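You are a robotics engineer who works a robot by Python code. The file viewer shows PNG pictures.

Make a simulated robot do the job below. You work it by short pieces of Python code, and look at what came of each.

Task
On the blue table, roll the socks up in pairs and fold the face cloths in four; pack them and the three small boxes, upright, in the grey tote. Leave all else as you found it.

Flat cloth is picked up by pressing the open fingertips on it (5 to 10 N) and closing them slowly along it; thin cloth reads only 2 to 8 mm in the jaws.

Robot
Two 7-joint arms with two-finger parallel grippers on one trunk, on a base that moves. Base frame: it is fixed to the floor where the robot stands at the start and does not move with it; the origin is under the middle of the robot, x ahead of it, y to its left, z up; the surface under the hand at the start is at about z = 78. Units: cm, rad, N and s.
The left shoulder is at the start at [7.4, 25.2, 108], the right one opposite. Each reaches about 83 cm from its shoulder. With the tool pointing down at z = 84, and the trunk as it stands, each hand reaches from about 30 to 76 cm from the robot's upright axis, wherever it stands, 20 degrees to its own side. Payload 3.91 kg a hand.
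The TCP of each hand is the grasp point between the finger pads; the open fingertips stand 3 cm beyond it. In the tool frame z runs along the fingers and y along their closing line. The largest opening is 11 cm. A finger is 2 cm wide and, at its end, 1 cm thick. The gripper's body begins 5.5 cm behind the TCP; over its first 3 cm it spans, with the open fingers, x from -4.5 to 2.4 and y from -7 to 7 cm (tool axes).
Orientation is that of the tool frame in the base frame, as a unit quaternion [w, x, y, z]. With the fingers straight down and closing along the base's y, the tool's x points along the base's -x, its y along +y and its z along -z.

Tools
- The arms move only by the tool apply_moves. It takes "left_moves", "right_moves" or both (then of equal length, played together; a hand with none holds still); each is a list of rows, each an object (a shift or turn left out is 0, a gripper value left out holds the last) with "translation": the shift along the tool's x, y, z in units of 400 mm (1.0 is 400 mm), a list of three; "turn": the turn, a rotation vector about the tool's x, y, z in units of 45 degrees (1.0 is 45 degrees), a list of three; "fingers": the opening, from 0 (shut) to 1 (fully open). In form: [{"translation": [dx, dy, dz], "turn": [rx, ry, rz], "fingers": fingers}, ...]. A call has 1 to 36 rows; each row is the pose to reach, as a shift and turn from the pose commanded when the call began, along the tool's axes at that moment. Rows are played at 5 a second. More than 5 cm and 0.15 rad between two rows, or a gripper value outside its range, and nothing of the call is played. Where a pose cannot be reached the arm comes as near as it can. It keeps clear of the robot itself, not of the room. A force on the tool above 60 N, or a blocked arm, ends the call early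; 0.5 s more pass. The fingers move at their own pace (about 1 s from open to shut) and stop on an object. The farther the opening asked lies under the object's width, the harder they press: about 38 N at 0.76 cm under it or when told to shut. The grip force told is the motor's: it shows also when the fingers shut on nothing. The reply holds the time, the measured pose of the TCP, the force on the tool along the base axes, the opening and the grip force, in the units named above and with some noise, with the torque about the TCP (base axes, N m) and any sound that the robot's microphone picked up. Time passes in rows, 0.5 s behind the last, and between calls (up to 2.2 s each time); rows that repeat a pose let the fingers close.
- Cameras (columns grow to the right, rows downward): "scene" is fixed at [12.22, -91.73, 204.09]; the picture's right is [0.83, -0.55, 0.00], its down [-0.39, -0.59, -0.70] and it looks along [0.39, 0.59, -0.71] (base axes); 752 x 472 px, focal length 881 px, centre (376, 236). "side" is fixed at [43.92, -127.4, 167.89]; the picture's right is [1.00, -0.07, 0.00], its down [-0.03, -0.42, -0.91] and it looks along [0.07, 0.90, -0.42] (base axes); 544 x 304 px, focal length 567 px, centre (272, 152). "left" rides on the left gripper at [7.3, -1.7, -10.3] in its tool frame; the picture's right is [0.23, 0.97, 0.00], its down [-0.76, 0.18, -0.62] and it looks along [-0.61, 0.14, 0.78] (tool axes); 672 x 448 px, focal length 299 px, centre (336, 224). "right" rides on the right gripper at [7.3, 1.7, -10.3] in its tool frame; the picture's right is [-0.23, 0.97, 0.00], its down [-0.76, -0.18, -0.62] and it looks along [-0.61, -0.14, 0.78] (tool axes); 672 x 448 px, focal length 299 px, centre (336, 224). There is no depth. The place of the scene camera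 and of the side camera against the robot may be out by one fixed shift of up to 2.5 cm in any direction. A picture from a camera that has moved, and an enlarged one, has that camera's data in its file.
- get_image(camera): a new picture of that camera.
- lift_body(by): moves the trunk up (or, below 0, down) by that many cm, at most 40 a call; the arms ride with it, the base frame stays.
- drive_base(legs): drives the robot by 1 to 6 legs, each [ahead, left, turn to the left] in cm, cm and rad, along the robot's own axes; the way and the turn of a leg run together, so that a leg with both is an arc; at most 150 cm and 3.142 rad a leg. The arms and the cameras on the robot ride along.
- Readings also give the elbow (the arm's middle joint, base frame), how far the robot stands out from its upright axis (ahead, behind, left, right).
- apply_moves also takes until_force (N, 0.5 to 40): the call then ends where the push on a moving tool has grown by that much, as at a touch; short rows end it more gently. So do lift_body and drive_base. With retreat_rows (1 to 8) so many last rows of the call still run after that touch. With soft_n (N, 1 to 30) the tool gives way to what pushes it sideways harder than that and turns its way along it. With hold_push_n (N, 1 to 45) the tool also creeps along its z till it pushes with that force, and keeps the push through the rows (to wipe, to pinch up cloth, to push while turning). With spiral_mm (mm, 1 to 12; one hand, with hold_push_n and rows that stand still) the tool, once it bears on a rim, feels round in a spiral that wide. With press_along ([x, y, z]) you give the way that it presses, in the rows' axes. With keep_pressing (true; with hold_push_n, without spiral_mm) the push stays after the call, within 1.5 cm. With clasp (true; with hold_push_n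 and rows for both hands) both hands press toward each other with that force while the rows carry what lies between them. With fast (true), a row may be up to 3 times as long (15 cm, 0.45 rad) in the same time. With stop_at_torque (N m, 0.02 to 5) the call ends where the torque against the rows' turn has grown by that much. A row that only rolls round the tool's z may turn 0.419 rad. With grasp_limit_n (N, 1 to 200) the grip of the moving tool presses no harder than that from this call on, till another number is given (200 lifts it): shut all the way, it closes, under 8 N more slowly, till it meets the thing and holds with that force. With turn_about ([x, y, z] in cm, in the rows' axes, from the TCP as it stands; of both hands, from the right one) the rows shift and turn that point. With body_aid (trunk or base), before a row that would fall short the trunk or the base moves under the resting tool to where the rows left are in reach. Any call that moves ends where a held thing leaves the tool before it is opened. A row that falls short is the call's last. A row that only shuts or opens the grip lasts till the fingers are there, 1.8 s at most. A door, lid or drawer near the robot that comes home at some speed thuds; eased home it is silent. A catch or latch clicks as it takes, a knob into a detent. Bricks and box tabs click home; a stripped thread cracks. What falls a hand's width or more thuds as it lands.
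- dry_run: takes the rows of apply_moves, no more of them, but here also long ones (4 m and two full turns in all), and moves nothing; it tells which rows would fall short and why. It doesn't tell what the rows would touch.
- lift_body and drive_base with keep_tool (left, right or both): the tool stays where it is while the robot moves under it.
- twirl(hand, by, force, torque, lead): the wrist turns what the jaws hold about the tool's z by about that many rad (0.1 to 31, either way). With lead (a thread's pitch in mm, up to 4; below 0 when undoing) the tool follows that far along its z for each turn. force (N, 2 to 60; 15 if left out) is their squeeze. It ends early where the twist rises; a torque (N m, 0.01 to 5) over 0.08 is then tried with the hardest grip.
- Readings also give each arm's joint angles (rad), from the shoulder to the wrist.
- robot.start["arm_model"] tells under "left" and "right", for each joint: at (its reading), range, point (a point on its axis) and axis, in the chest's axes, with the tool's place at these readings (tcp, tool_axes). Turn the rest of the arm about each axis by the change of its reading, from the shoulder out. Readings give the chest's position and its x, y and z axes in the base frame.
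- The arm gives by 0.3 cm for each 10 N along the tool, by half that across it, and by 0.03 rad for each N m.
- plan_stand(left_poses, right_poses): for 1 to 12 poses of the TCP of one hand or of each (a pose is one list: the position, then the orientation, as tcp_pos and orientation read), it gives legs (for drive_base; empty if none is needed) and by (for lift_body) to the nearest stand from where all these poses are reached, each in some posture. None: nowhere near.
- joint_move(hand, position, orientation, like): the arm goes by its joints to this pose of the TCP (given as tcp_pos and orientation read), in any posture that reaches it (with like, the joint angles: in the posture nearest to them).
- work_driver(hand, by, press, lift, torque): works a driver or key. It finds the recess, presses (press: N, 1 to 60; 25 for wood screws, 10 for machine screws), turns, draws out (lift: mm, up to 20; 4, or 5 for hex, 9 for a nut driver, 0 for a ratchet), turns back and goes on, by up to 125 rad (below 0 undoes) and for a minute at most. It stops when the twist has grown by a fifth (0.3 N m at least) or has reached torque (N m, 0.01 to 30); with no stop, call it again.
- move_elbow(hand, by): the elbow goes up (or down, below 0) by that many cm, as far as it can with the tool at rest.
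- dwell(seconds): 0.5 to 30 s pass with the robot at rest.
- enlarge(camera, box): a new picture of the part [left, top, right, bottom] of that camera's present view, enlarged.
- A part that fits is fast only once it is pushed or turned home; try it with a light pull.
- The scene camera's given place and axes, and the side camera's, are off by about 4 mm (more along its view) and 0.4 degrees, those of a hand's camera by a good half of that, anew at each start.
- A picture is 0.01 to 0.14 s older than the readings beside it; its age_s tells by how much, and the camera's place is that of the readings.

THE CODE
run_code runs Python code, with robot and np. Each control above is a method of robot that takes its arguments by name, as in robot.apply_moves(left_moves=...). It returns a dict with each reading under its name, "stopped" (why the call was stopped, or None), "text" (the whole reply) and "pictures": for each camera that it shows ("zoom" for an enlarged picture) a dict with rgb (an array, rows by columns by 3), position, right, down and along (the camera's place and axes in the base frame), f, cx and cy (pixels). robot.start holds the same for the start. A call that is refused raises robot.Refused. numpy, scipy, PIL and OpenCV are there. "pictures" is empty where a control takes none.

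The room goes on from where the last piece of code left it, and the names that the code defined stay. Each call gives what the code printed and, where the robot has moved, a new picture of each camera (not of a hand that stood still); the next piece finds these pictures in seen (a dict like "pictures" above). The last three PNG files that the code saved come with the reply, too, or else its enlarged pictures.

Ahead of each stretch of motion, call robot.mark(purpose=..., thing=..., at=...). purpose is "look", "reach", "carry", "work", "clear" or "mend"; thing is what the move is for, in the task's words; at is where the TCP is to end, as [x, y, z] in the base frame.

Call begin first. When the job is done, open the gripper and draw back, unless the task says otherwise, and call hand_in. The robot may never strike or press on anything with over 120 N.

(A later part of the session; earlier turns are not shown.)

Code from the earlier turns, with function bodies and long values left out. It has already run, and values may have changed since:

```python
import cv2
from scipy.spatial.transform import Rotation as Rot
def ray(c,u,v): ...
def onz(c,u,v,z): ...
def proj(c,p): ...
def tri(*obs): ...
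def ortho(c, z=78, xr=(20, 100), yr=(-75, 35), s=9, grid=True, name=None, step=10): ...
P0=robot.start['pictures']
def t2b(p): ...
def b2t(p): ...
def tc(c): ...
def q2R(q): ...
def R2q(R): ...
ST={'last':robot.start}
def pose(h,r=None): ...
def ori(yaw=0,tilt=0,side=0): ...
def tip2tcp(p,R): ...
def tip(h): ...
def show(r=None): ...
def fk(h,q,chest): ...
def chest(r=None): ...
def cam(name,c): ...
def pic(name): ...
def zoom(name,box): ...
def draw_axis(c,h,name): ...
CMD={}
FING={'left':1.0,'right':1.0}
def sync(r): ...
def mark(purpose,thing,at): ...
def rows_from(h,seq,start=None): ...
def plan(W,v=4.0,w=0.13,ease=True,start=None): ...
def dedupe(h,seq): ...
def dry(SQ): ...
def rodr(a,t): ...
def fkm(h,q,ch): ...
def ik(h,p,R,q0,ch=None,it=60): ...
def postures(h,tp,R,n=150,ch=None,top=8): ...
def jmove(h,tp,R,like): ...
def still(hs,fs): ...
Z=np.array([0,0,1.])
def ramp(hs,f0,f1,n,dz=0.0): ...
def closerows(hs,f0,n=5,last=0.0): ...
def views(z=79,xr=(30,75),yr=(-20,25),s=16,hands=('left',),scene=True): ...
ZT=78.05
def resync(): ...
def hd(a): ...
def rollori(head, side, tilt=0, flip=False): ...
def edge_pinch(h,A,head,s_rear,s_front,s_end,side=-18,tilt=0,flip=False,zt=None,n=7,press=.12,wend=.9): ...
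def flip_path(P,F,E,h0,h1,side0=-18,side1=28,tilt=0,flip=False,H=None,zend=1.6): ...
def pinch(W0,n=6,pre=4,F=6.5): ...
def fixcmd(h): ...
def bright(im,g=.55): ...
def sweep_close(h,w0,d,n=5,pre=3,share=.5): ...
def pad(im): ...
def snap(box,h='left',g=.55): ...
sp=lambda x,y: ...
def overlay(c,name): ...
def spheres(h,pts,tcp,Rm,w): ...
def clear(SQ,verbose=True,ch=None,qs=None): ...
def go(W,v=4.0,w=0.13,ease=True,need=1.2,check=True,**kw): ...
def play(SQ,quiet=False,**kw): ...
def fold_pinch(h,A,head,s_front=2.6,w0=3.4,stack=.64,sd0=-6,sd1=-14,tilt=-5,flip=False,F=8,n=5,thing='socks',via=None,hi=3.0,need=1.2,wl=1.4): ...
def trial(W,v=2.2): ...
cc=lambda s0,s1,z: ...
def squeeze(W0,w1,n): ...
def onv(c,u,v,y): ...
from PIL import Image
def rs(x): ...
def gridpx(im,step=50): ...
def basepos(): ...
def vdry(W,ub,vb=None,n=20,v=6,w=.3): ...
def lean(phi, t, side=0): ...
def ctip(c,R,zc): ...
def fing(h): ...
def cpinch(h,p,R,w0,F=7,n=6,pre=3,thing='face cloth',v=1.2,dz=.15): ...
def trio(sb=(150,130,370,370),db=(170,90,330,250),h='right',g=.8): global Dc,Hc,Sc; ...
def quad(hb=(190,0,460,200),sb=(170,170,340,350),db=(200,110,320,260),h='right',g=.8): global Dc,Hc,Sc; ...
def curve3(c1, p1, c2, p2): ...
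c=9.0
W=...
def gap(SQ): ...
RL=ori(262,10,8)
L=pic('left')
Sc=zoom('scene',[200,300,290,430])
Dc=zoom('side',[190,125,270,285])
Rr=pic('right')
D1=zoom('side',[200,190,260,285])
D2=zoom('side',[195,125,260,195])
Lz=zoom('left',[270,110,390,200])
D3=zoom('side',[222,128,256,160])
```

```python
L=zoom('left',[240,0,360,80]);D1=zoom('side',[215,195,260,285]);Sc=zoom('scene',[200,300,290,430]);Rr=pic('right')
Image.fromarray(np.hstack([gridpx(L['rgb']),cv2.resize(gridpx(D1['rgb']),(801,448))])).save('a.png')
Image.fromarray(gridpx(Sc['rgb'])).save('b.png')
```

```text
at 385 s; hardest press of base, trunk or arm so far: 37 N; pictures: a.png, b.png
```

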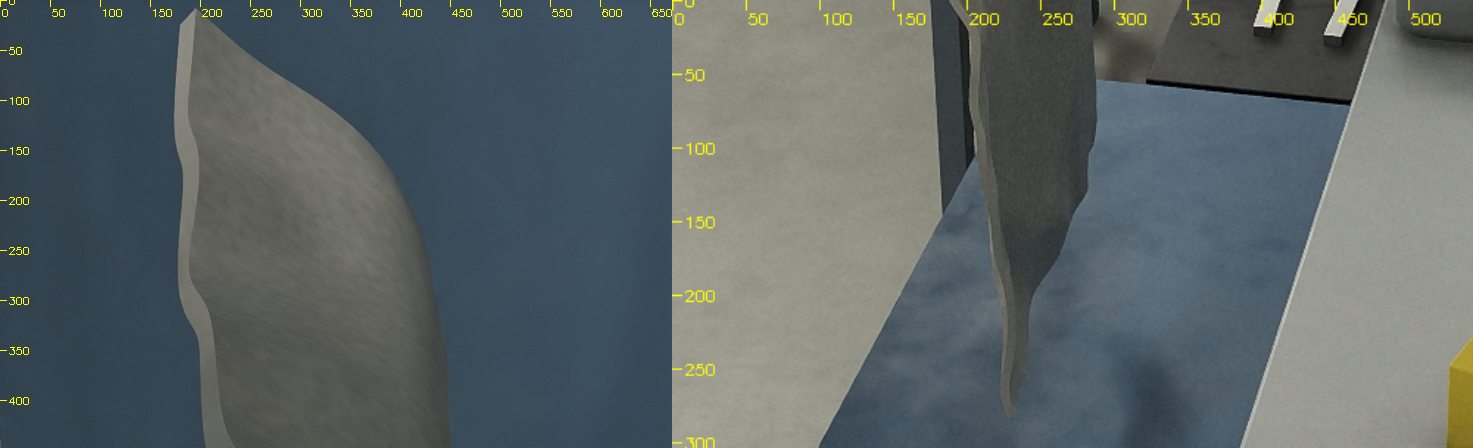

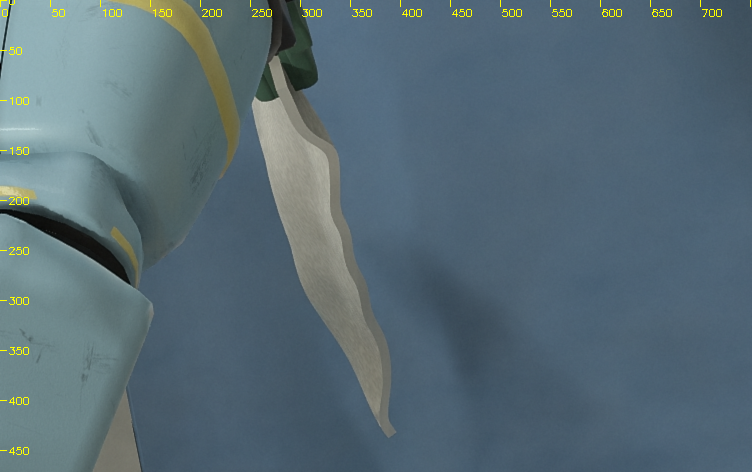

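```python
def dp(u,H,s,dl=1.0,dr=2.7,vl=11.9,vr=11.7,yl=262):
    return ((u,c+vl,ZT+H-dl),ori(yl,10,s),None),((u,c-vr,ZT+H-dr),ori(270,-10,s),None)
def both(L_): return {'left':[a for a,b in L_],'right':[b for a,b in L_]}
W1=both([dp(48,31.5,15),dp(54.5,28.8,22)])
W2=both([dp(52.5,26.3,19),dp(47,22.5,13),dp(41,17.6,6),dp(38.5,14.5,0)])
SQ=plan({h:W1[h]+W2[h] for h in W1},2);clear(SQ);dry(SQ)
mark('work','face cloth',tip2tcp(np.array(W2['left'][-1][0]),W2['left'][-1][1]))
go({h:W1[h]+W2[h] for h in W1},v=1.7)
def tabview(xr=(32,62),yr=(-10,28),s=15,z=78.4,hands=('left','right'),g=.9):
    ims=[ortho(pic(h),z=z,xr=xr,yr=yr,s=s,step=5) for h in hands]
    S=cam('scene',P0['scene']);uv=proj(S,np.array([[x,y,z] for x in xr for y in yr]))
    l,t=np.maximum(uv.min(0),0);r_,b=np.minimum(uv.max(0),[752,472])
    ims.append(ortho(zoom('scene',[int(l),int(t),int(r_),int(b)]),z=z,xr=xr,yr=yr,s=s,step=5))
    Image.fromarray(bright(np.hstack(ims),g)).save('v.png')
tabview()
```

```text
clearance (3.9, 'left', 7, 'body', 'toteF', [58.0, 24.0, 115.0]) end q [ 2.44  0.73 -1.74  2.21 -1.3   1.3   2.87]
  clearance (3.4, 'right', 7, 'body', 'shelf', [58.0, -7.0, 113.0]) end q [ 2.67  0.69 -2.05  2.24 -1.26  1.07 -0.19]
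19 rows: every row is in reach
t 389.4 stopped None
left tip [38.45 20.9  91.56] w 0.32 gf 29.5 F [-0.2 -0.2  0.2] elb [ 32.  55. 116.] q [ 2.43  0.74 -1.74  2.21 -1.31  1.3   2.88]
right tip [38.53 -2.64 89.89] w 0.32 gf 26.9 F [ 0.1 -0.3  0. ] elb [ 32. -36. 115.] q [ 2.42  0.75 -1.77  2.24 -1.38  1.27 -0.13]
at 390 s; hardest press of base, trunk or arm so far: 37 N; pictures: scene, right, left, side, v.png
```

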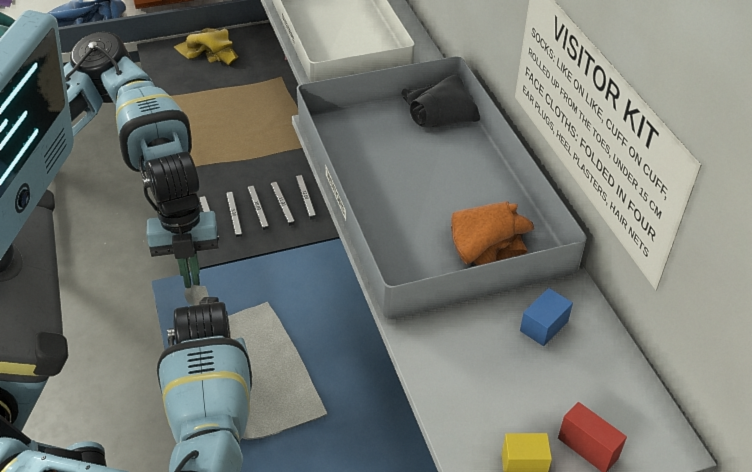

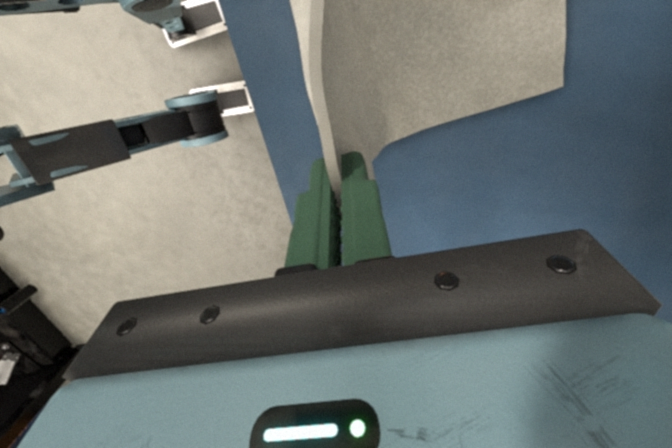

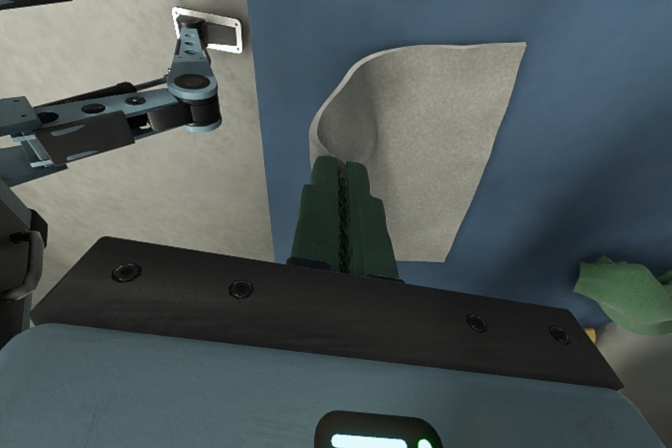

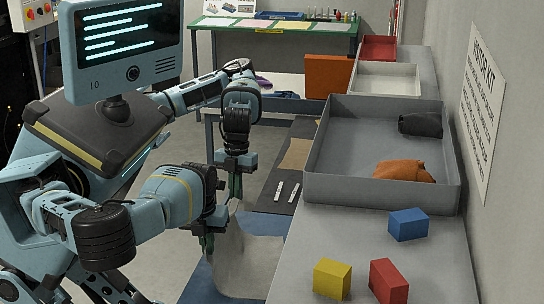

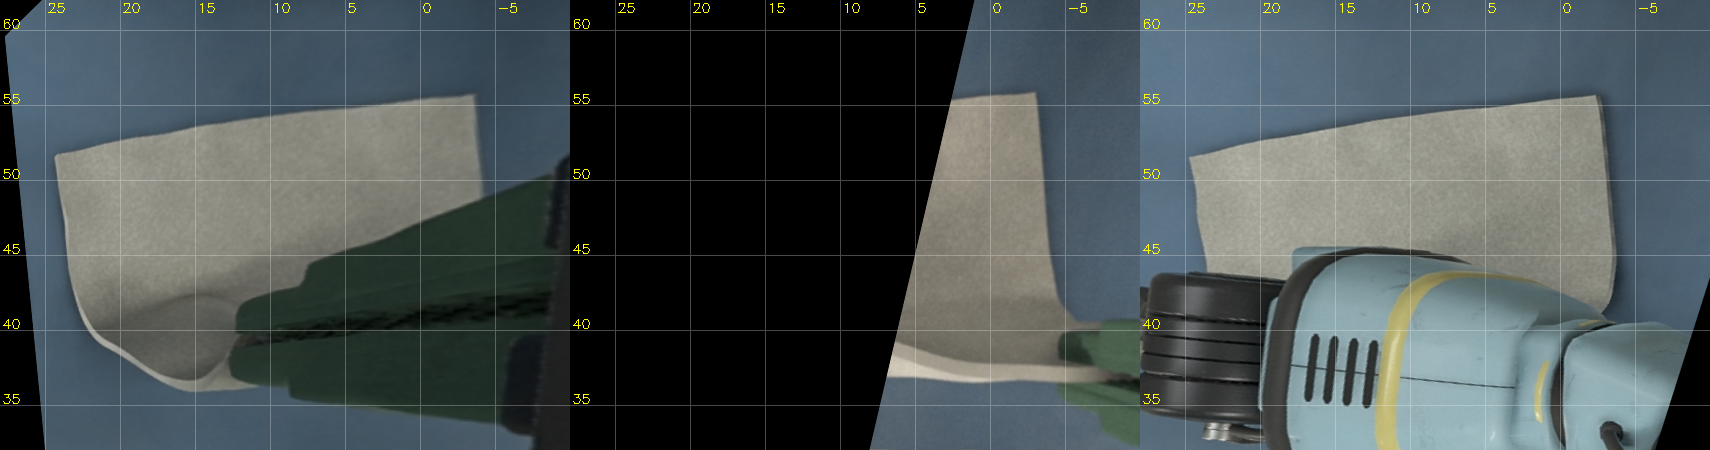

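```python
W={'left':[((41.6,21.3,ZT+12.0),ori(262,10,-3),None),((46,21.7,ZT+8.3),ori(262,10,-6),None),((49.4,22.0,ZT+3.6),ori(262,10,-8),None)],
   'right':[((43.5,-2.8,ZT+10.5),ori(273,-10,-10),None),((48.3,-2.5,ZT+7.2),ori(276,-10,-20),None),((51.6,-2.2,ZT+3.3),ori(278,-10,-28),None)]}
SQ=plan(W,1.8);clear(SQ);print(gap(SQ))
mark('work','face cloth',tip2tcp(np.array(W['left'][-1][0]),W['left'][-1][1]))
go(W,v=1.8)
tabview()
```

```text
clearance (5.9, 'left', 10, 'wrist', 'shelf', [53.0, 25.0, 104.0]) end q [ 2.2   0.58 -1.82  1.68 -1.3   1.3   2.47]
  clearance (1.8, 'right', 7, 'wrist', 'shelf', [57.0, -5.0, 105.0]) end q [ 2.11  0.33 -1.81  1.14 -1.04  1.64 -0.91]
[23.8 23.9 24.1 24.2 24.3 24.3 24.3 24.3 24.3 24.3 24.3 24.3]
t 392.5 stopped None
left tip [49.37 22.01 81.68] w 0.32 gf 28.9 F [ 0.  -0.4  0.2] elb [ 36.  51. 109.] q [ 2.19  0.58 -1.81  1.68 -1.31  1.31  2.48]
right tip [51.6  -2.15 81.39] w 0.32 gf 27.3 F [-0.2  0.   0.1] elb [ 39. -24. 107.] q [ 2.11  0.34 -1.8   1.15 -1.04  1.63 -0.91]
at 393 s; hardest press of base, trunk or arm so far: 37 N; pictures: scene, right, left, side, v.png
```

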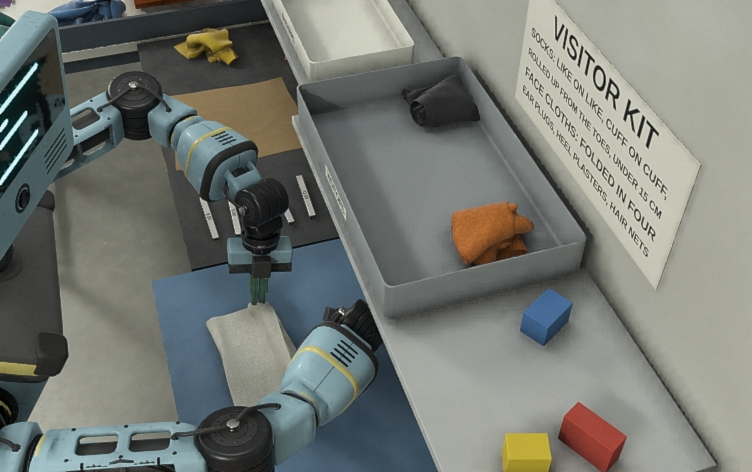

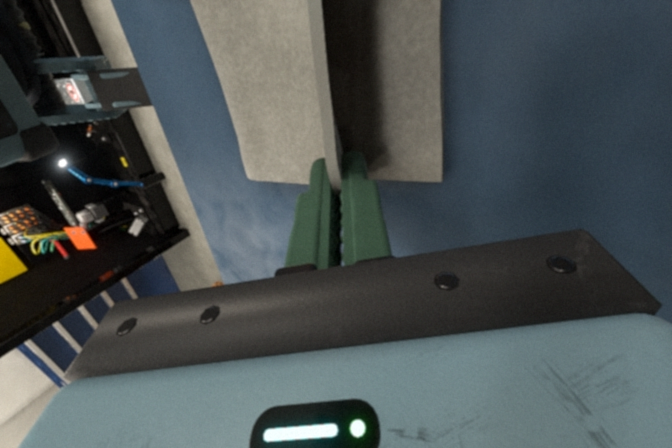

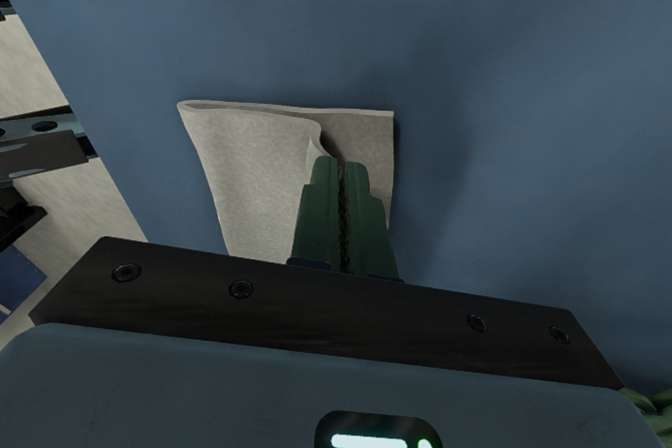

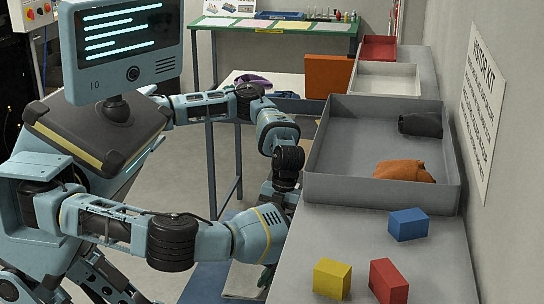

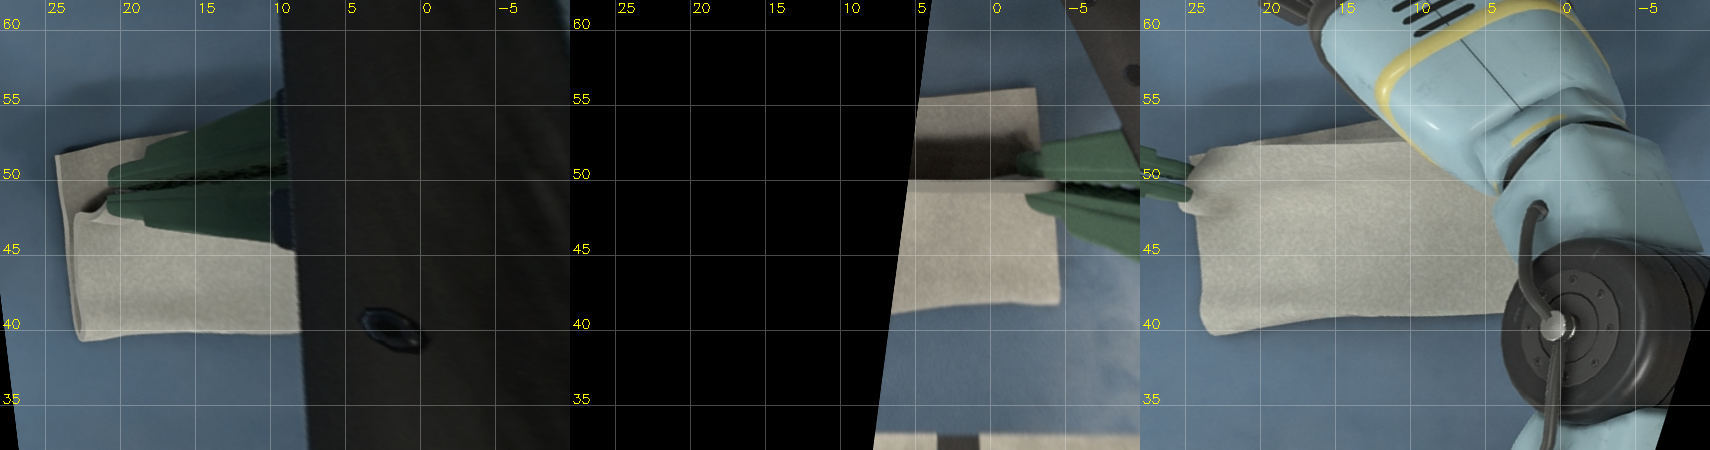

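```python
L=zoom('left',[165,70,415,236]);Sc=zoom('scene',[200,275,300,345]);Dc=zoom('side',[225,190,305,260])
Image.fromarray(gridpx(bright(L['rgb'],.8))).save('a.png');Image.fromarray(gridpx(Sc['rgb'])).save('b.png')
L2=zoom('left',[290,105,370,175]);Image.fromarray(np.hstack([gridpx(bright(L2['rgb'],.7)),cv2.resize(Dc['rgb'],(801,448))])).save('c.png')
```

```text
at 393 s; hardest press of base, trunk or arm so far: 37 N; pictures: a.png, b.png, c.png
```

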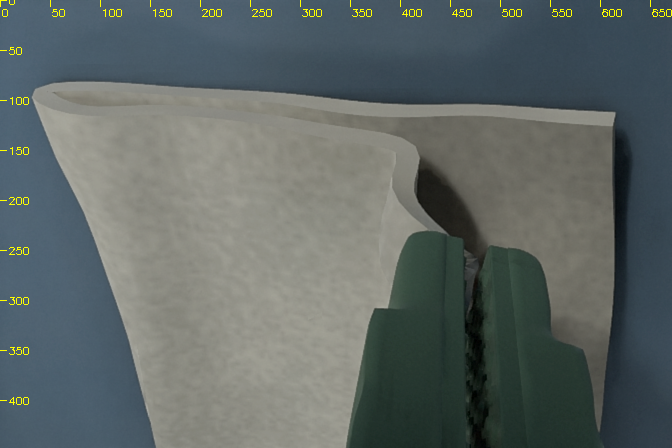

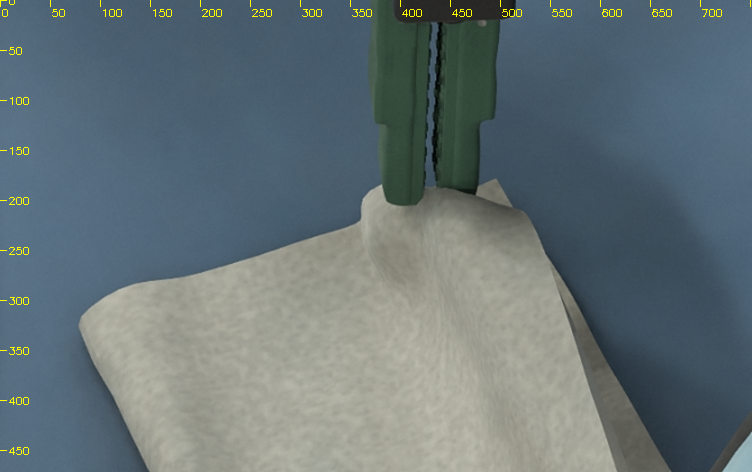

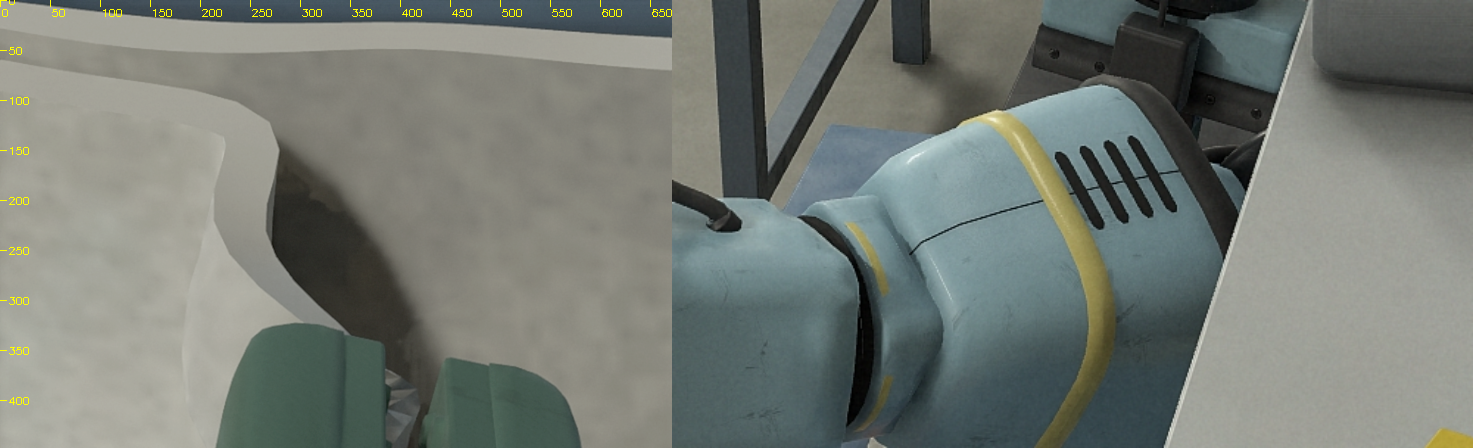

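```python
W={'left':[((45.6,21.6,ZT+6.3),ori(262,10,-6),None),((46.6,21.8,ZT+3.7),ori(262,10,-6),None),((48.6,22.0,ZT+1.25),ori(262,8,-6),None)],
   'right':[((51.7,-2.2,ZT+3.1),ori(278,-10,-28),None),((52.2,-2.2,ZT+2.4),ori(278,-9,-30),None),((52.9,-2.1,ZT+1.35),ori(278,-8,-32),None)]}
SQ=plan(W,1.5);clear(SQ);print(gap(SQ))
mark('work','face cloth',tip2tcp(np.array(W['left'][-1][0]),W['left'][-1][1]))
go(W,v=1.5)
tabview()
```

```text
clearance (6.1, 'left', 0, 'wrist', 'shelf', [52.0, 25.0, 104.0]) end q [ 2.18  0.58 -1.85  1.73 -1.39  1.26  2.53]
  clearance (2.6, 'right', 1, 'fore', 'shelf', [57.0, -10.0, 102.0]) end q [ 2.06  0.21 -1.83  0.91 -1.04  1.73 -1.01]
[24.3 24.4 24.5 24.8 24.7 24.7 24.6 24.5 24.5]
t 395.1 stopped None
left tip [48.57 21.96 79.35] w 0.32 gf 29.2 F [-0.2 -0.8  1.6] elb [ 36.  51. 109.] q [ 2.18  0.58 -1.86  1.74 -1.38  1.25  2.53]
right tip [52.9  -2.02 79.45] w 0.32 gf 26.9 F [-0.3  0.3 -0.3] elb [ 40. -20. 105.] q [ 2.06  0.22 -1.83  0.92 -1.04  1.72 -1.  ]
at 395 s; hardest press of base, trunk or arm so far: 37 N; pictures: scene, right, left, side, v.png
```

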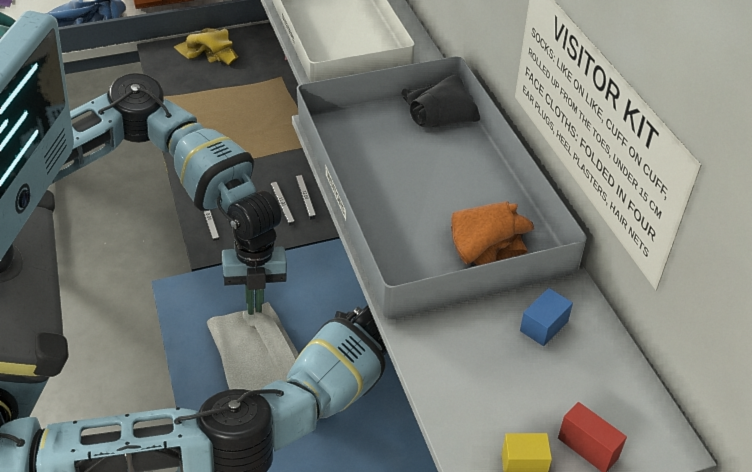

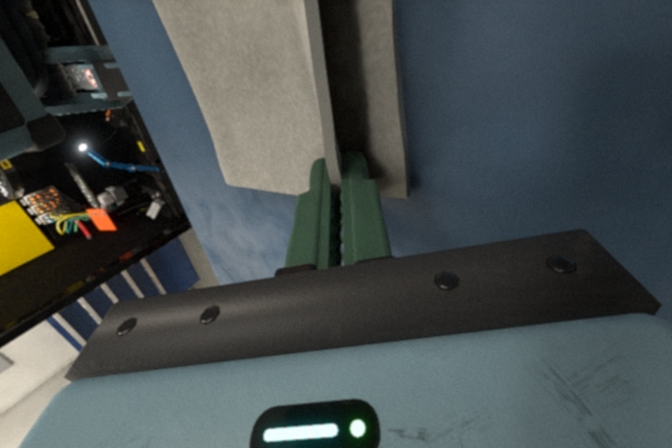

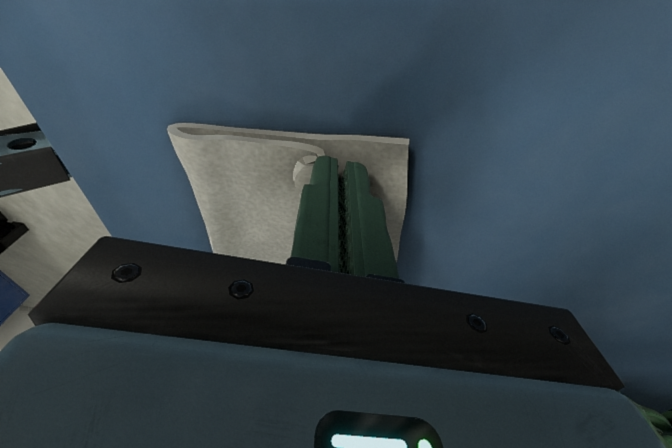

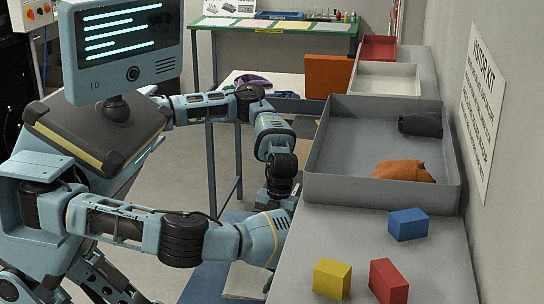

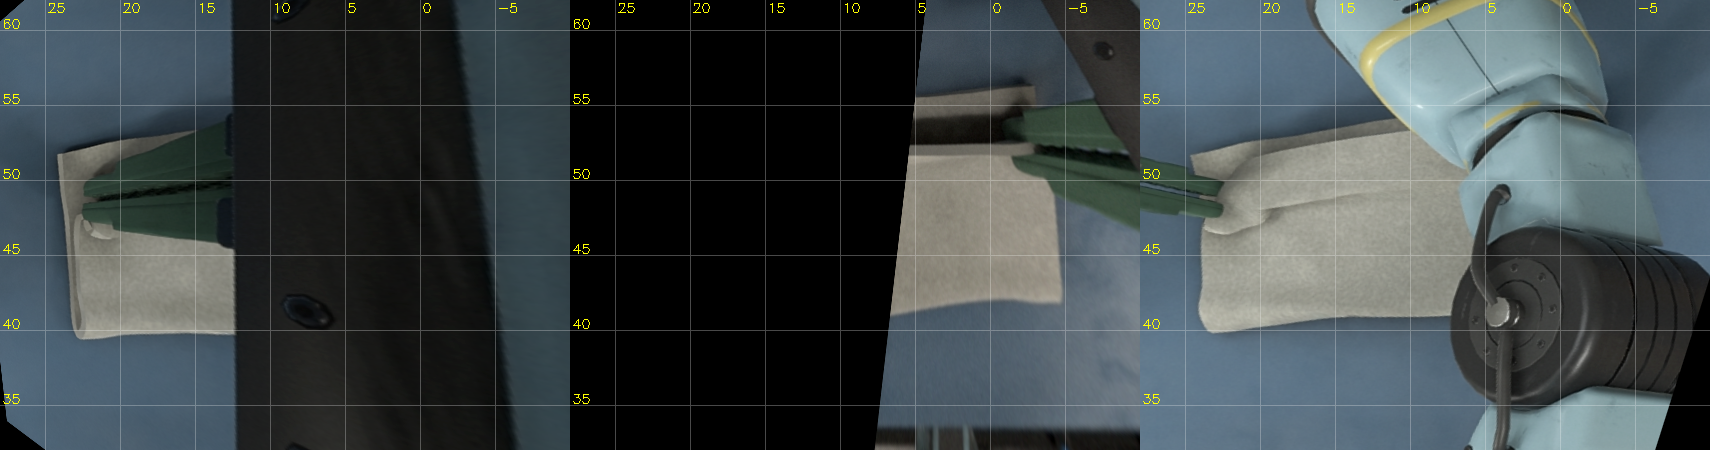

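```python
RL=CMD['left'][1];RR=CMD['right'][1]
mark('work','face cloth',tip2tcp(np.array((50.6,22.1,ZT+1.5)),RL))
go({'left':[((49.4,22.05,ZT+1.7),RL,None),((50.7,22.1,ZT+1.5),RL,None)]},v=1.2,quiet=True)
mark('clear','face cloth',tip2tcp(np.array((51,22,ZT+6)),RL))
W={'left':[((50.8,22.1,ZT+1.7),RL,1.6),((50.9,22.1,ZT+2.4),RL,3.0),((51,21.5,ZT+6.5),RL,4.2)],
   'right':[((53.1,-2.1,ZT+1.7),RR,1.2),((54.0,-2.1,ZT+2.6),RR,2.0),((55.2,-2.5,ZT+6.2),ori(276,-8,-14),3.4)]}
SQ=plan(W,1.2);clear(SQ)
go(W,v=1.2)
tabview()
```

```text
clearance (3.5, 'left', 6, 'wrist', 'shelf', [54.0, 24.0, 106.0]) end q [ 2.25  0.55 -1.8   1.64 -1.29  1.35  2.48]
  clearance (-0.1, 'right', 6, 'wrist', 'shelf', [61.0, -5.0, 105.0]) end q [ 2.21  0.39 -1.81  1.26 -1.16  1.5  -0.84]
  clearance (3.5, 'left', 6, 'wrist', 'shelf', [54.0, 24.0, 106.0]) end q [ 2.25  0.55 -1.8   1.64 -1.29  1.35  2.48]
  clearance (-0.1, 'right', 6, 'wrist', 'shelf', [61.0, -5.0, 105.0]) end q [ 2.21  0.39 -1.81  1.26 -1.16  1.5  -0.84]
Traceback (most recent call last):
  File "code132", line 8, in <module>
    go(W,v=1.2)
    ~~^^^^^^^^^
  File "code46", line 32, in go
    if c<need: clear(SQ);raise RuntimeError('too close')
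                         ^^^^^^^^^^^^^^^^^^^^^^^^^^^^^^^
RuntimeError: too close
at 396 s; hardest press of base, trunk or arm so far: 37 N; pictures: scene, left, side
```

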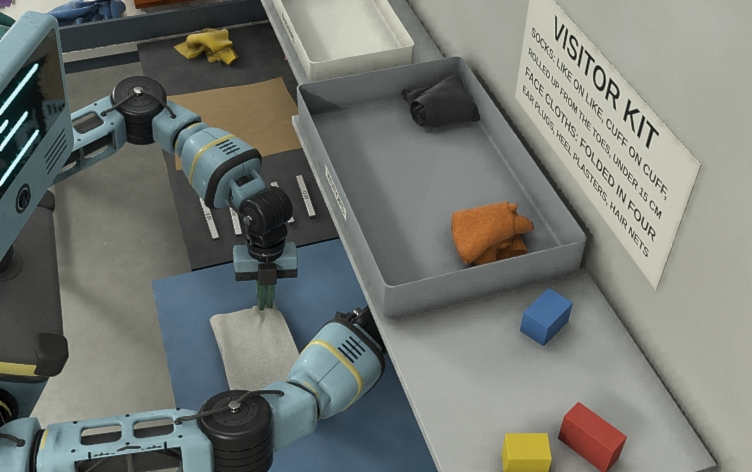

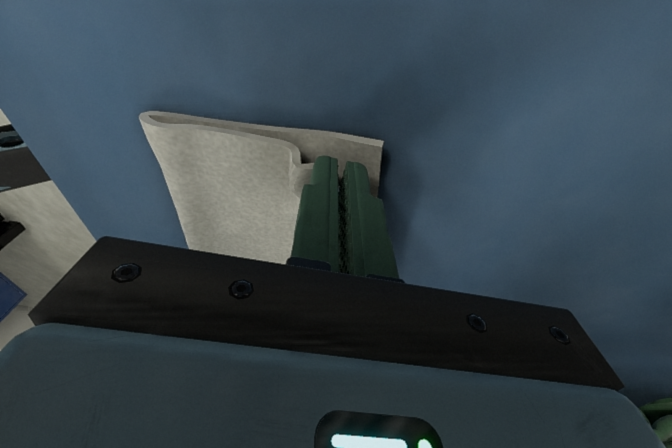

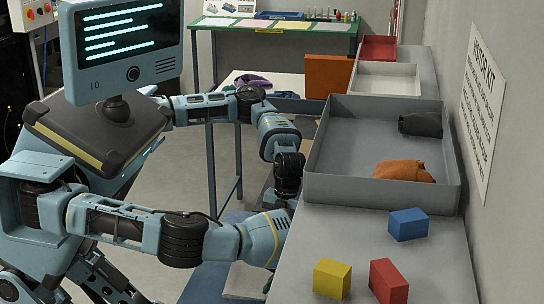

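```python
W={'left':[((50.8,22.1,ZT+1.7),RL,1.6),((50.9,22.1,ZT+2.3),RL,3.0),((50.9,21.8,ZT+4.2),RL,4.2),((50.5,21.0,ZT+7),ori(250,6,0),4.6)],
   'right':[((53.1,-2.1,ZT+1.7),RR,1.3),((53.6,-2.8,ZT+2.0),RR,2.2),((54.2,-6.6,ZT+2.6),ori(278,-10,-26),2.8),((50.5,-7.5,ZT+7),ori(265,-14,0),4.2)]}
SQ=plan(W,1.6);clear(SQ)
go(W,v=1.6)
tabview()
```

```text
clearance (4.8, 'left', 4, 'wrist', 'shelf', [53.0, 24.0, 104.0]) end q [ 2.28  0.56 -1.81  1.74 -1.38  1.33  2.36]
  clearance (2.1, 'right', 4, 'fore', 'shelf', [57.0, -15.0, 103.0]) end q [ 2.29  0.79 -1.83  1.84 -1.38  1.19 -0.48]
t 398.4 stopped None
left tip [50.46 20.97 85.1 ] w 4.65 gf 0.1 F [-0.1 -0.3  0.3] elb [ 36.  50. 112.] q [ 2.27  0.56 -1.8   1.74 -1.39  1.33  2.37]
right tip [50.58 -7.5  85.09] w 4.2 gf 0.1 F [ 0.3 -0.2 -0.3] elb [ 32. -37. 111.] q [ 2.29  0.79 -1.83  1.84 -1.37  1.18 -0.49]
at 398 s; hardest press of base, trunk or arm so far: 37 N; pictures: scene, right, left, side, v.png
```

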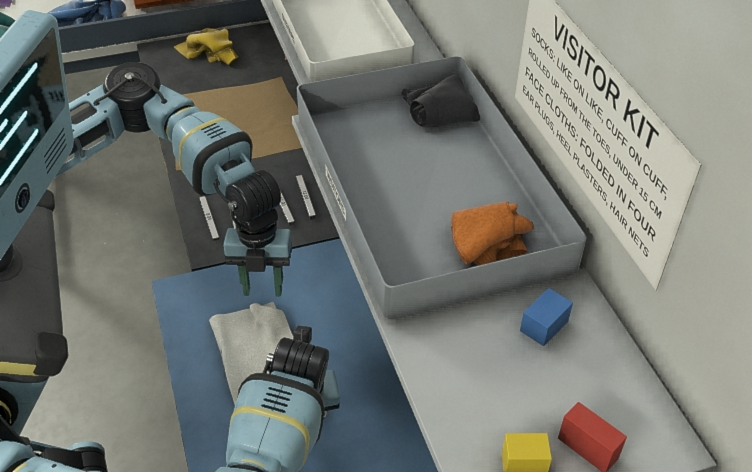

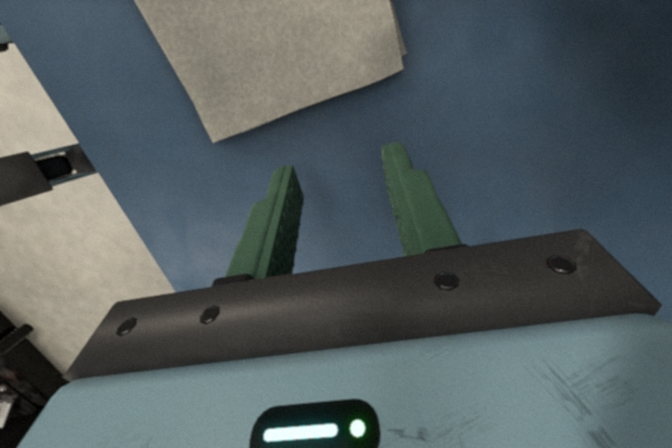

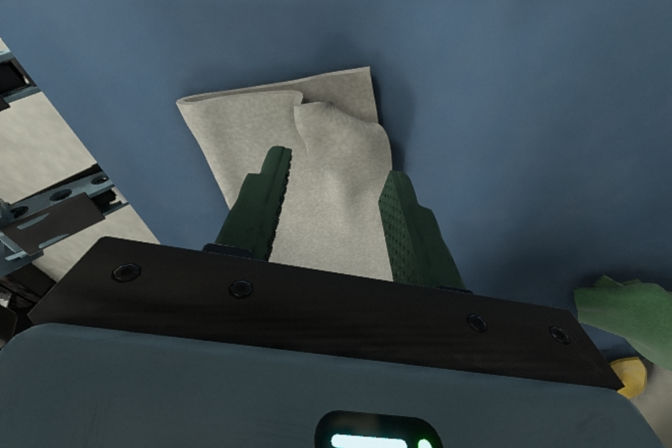

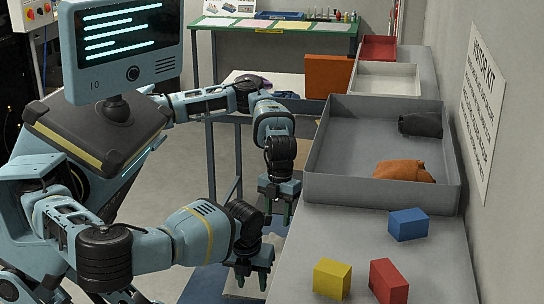

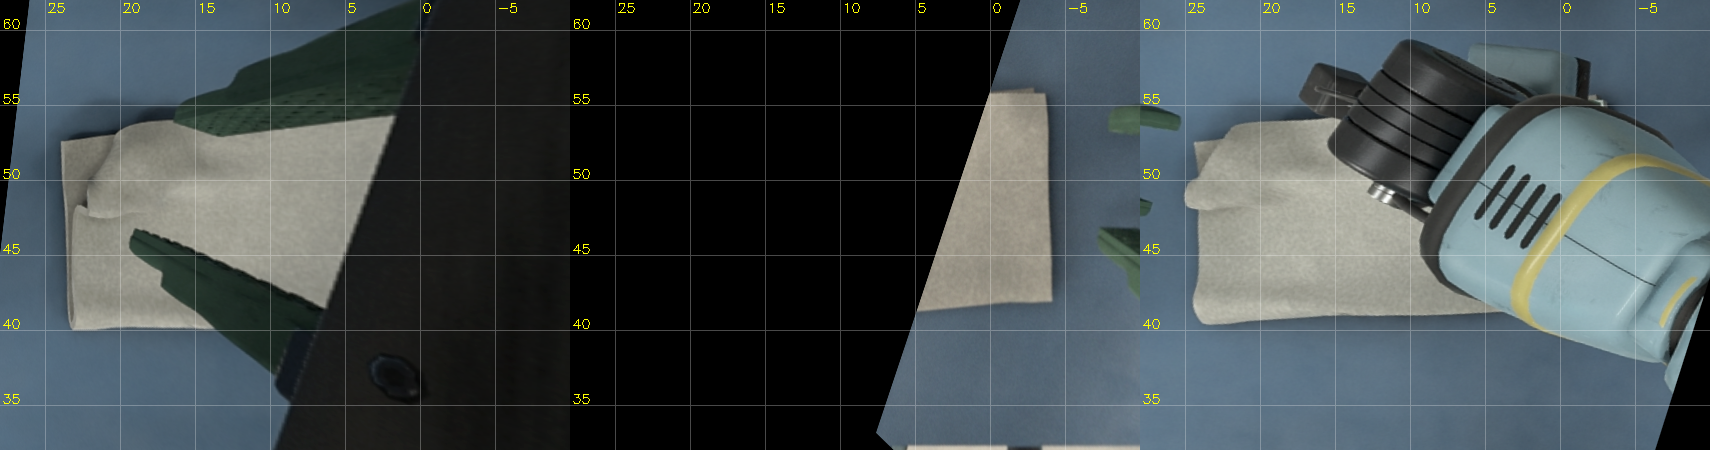

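```python
def handsph(h,p,R,w):
    Rm=R.as_matrix();S=[]
    for y in(-5,-2.5,0,2.5,5):
        for z in(-7.5,-10): S.append((p+Rm@[0,y,z],2.7))
    S+=[(p+Rm@[-2.6,0,-7.5],2.4),(p+Rm@[-2.6,0,-10],2.4),(p+Rm@[0,0,-13.5],4.0),(p+Rm@[0,0,-19],4.9),(p+Rm@[7.5,-1.7 if h=='left' else 1.7,-10.5],2.5),(p+Rm@[5,0,-13],1.8)]
    for s in(-1,1):
        for z in(2,0,-2,-4): S.append((p+Rm@[0,s*(w/2+.8),z],1.2))
    return S
def handgap(SQ):
    n=len(next(iter(SQ.values())));q={h:np.array(ST['last'][h+'_joint angles']) for h in('left','right')};out=[]
    for k in range(n):
        S={}
        for h in('left','right'):
            p,R,w=SQ[h][k] if h in SQ else (*CMD[h],FING[h]*11)
            S[h]=handsph(h,p,R,w or 0);q2,pts=ik(h,p,R,q[h])
            if q2 is not None:
                q[h]=q2;S[h]+=[(s,r) for nm,s,r in spheres(h,pts,p,R.as_matrix(),w) if nm in('fore','elbow')]
        A=np.array([s for s,r in S['left']]);ra=np.array([r for s,r in S['left']]);B_=np.array([s for s,r in S['right']]);rb=np.array([r for s,r in S['right']])
        out.append((np.linalg.norm(A[:,None]-B_[None],axis=2)-ra[:,None]-rb[None]).min())
    return np.round(out,1)
w0=4.8
RF=lean(4,3);RN=lean(4,37)
pF=ctip((52.4,10.2),RF,ZT+.7)-hd(4)*1.0*0;pF=np.array([52.5,10.2,ZT+.75]);pN=ctip((42.9,9.7),RN,ZT+.7);print(pF,pN)
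W={'left':[((52,15,ZT+6.5),ori(215,0,0),w0),(pF+Z*3,RF,w0)],
   'right':[((46,0,ZT+6.5),ori(222,-28,0),w0),(pN+Z*3,RN,w0)]}
SQ=plan(W,3,.145);clear(SQ);dry(SQ);print(handgap(SQ))
```

```text
[52.5 10.2 78.8] [43.69669007  9.75571    79.35181502]
  clearance (4.8, 'left', 3, 'wrist', 'shelf', [52.0, 18.0, 107.0]) end q [ 2.2   0.19 -1.8   1.49 -1.52  1.35  1.37]
  clearance (8.0, 'right', 0, 'wrist', 'shelf', [49.0, -13.0, 106.0]) end q [ 2.09  0.21 -1.82  2.18 -2.34  1.62  1.96]
12 rows: every row is in reach
[18.  16.5 14.8 13.  11.3  9.6  8.   6.5  5.4  4.1  3.5  3.5]
at 398 s; hardest press of base, trunk or arm so far: 37 N; pictures: scene, side
```

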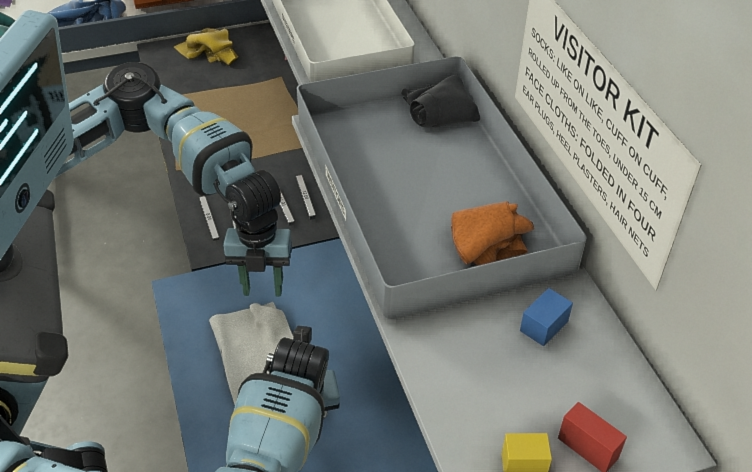

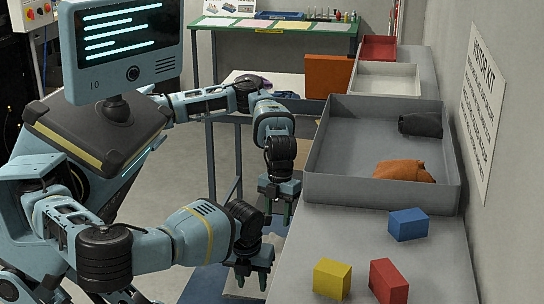

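```python
def asm(M,psi,s,tF=3,tN=37,d=4.45,far='left',dz=0,w=None):
    M=np.array(M,float);e=hd(psi);near='right' if far=='left' else 'left'
    sg=1 if far=='left' else -1
    def o(t): return Rot.from_rotvec(-e*np.radians(s)*sg)*lean(psi,t)
    return {far:(M+e*d-Z*dz,o(tF),w),near:(M-e*d+Z*dz,o(tN),w)}
def asms(L_): return {h:[a[h] for a in L_] for h in('left','right')}
a=asm((0,0,0),90,40);print(a['left'][1].apply([0,0,1]),a['right'][1].apply([0,0,1]))
A_=[asm((48,10,95),10,0),asm((48,11,106),45,5,0,34),asm((50,14,120),80,18,-4,30),asm((54,18,132),90,30,-6,28)]
print(vdry(asms(A_),-0.9))
for ub in (9,12):
    sh=np.array([ub+.9,0,0])
    B_=[{h:(a[h][0]+sh,)+a[h][1:] for h in a} for a in A_]+[asm((70,25,131),90,40,-6,28),asm((77.5,27.3,125.5),90,42,-6,28),asm((72,27.3,120),90,30,-6,28),asm((67,27.3,114.5),90,10,-6,28)]
    print(ub,vdry(asms(B_),ub))
```

```text
[ 0.64190669  0.05233596 -0.76499461] [ 0.51335301  0.60181502 -0.61179029]
(13, 'every row is in reach')
9 (19, "right hand would fall short: row 15, 16, 17 (row 15: the arm would meet the robot's body; short by 1.3 cm and 0.0 rad; another posture of the arm reaches the last pose; with body_aid the robot looks for a place from which the rows are in reach)")
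12 (18, 'every row is in reach')
at 398 s; hardest press of base, trunk or arm so far: 37 N; pictures: scene, side
```

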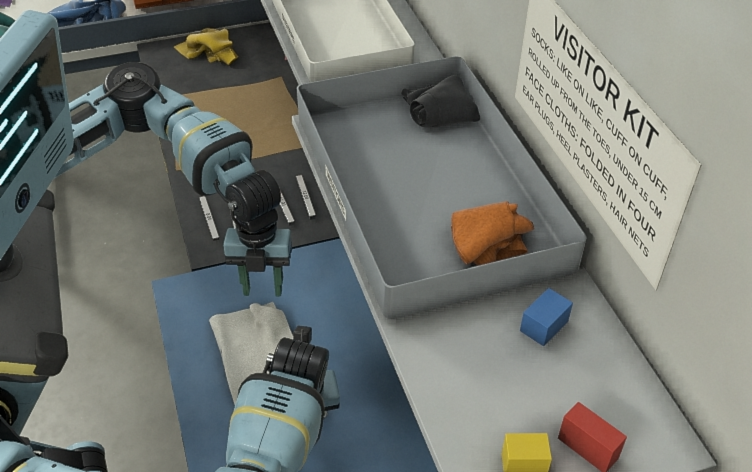

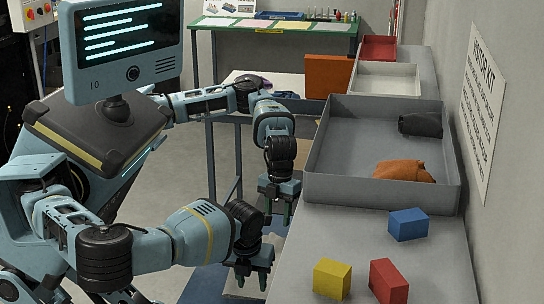

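```python
resync();mark('reach','face cloth',tip2tcp(pF,RF))
W={'left':[((52,15,ZT+6.5),ori(215,0,0),w0),(pF+Z*2.5,RF,w0)],
   'right':[((46,0,ZT+6.5),ori(222,-28,0),w0),(pN+Z*2.5,RN,w0)]}
go(W,v=3,w=.145)
tabview()
```

```text
t 401.4 stopped None
left tip [52.56 10.27 81.22] w 4.65 gf 0.0 F [-0.3 -0.2  0.3] elb [ 40.  38. 110.] q [ 2.2   0.19 -1.82  1.49 -1.52  1.34  1.36]
right tip [43.62  9.87 81.8 ] w 4.9 gf 0.1 F [0.3 0.1 0. ] elb [ 40. -20. 105.] q [ 2.07  0.21 -1.81  2.17 -2.36  1.62  1.96]
at 401 s; hardest press of base, trunk or arm so far: 37 N; pictures: scene, right, left, side, v.png
```

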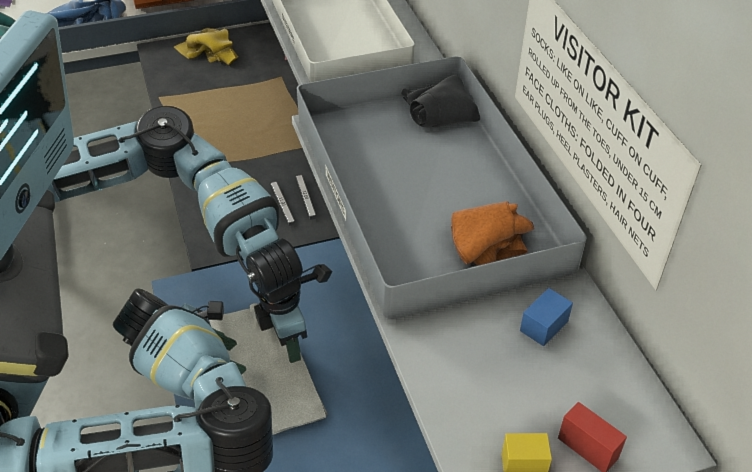

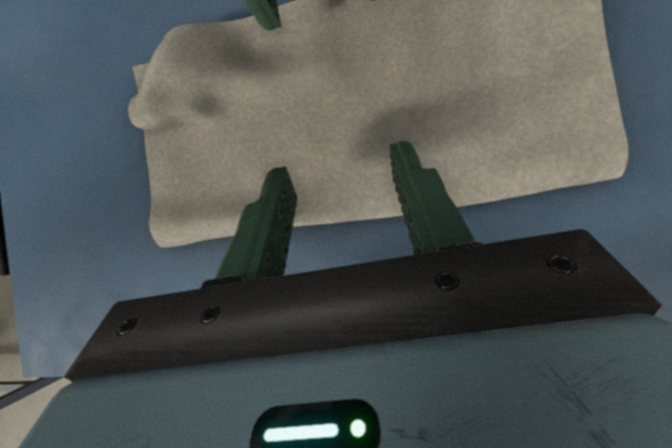

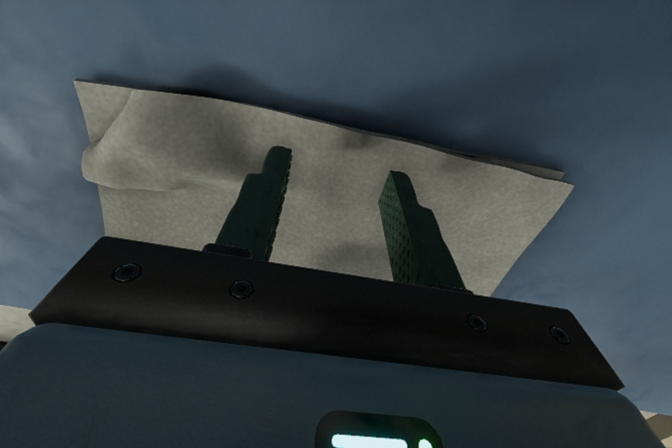

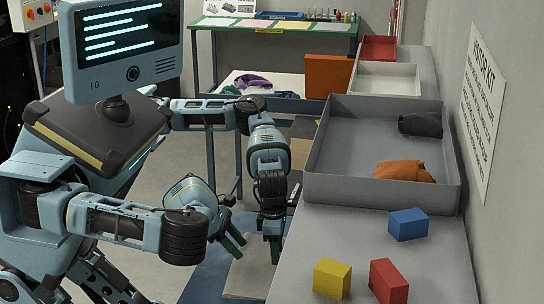

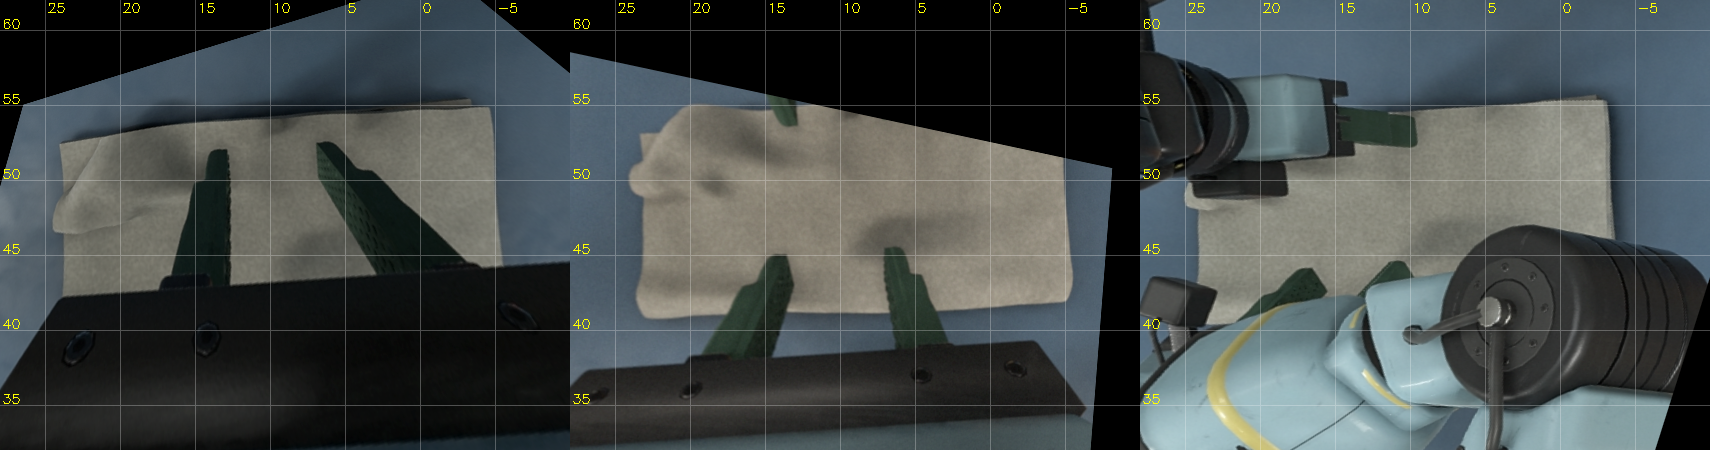

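```python
pF=np.array([52.4,9.95,ZT+.72]);pN=np.array([43.8,9.25,ZT+1.28])
def pinch2(P,w0,F=8,n=7,pre=3,ang=15):
    go({h:[(P[h],CMD[h][1],None)] for h in P},v=1.2,quiet=True,need=.3,check=False)
    mark('work','face cloth',CMD['left'][0])
    SQ={}
    for h in P:
        seq=[(CMD[h][0],CMD[h][1],None)]*pre+closerows([h],w0,n)[h];SQ[h]=seq+[seq[-2]]
    r=play(SQ,hold_push_n=F,press_along=[-np.sin(np.radians(ang)),0,np.cos(np.radians(ang))])
    for h in P: fixcmd(h)
    return r
print([CMD[h][1].apply([-np.sin(np.radians(15)),0,np.cos(np.radians(15))]).round(2) for h in CMD])
r=pinch2({'left':pF,'right':pN},4.8)
Sc=zoom('scene',[190,290,340,440]);Dc=zoom('side',[205,215,305,304]);Image.fromarray(Sc['rgb']).save('b.png');Image.fromarray(Dc['rgb']).save('c.png')
```

```text
[array([-0.21, -0.01, -0.98]), array([ 0.37,  0.03, -0.93])]
t 407.4 stopped None
left tip [52.32  9.94 78.63] w 0.88 gf 29.1 F [-0.7 -0.9  8.1] elb [ 40.  38. 108.] q [ 2.15  0.18 -1.84  1.48 -1.57  1.3   1.38]
right tip [44.09  9.37 78.96] w 0.88 gf 31.9 F [0.6 0.8 8.8] elb [ 39. -20. 104.] q [ 2.02  0.22 -1.87  2.14 -2.44  1.59  1.95]
at 407 s; hardest press of base, trunk or arm so far: 37 N; pictures: scene, right, left, side, b.png, c.png
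```

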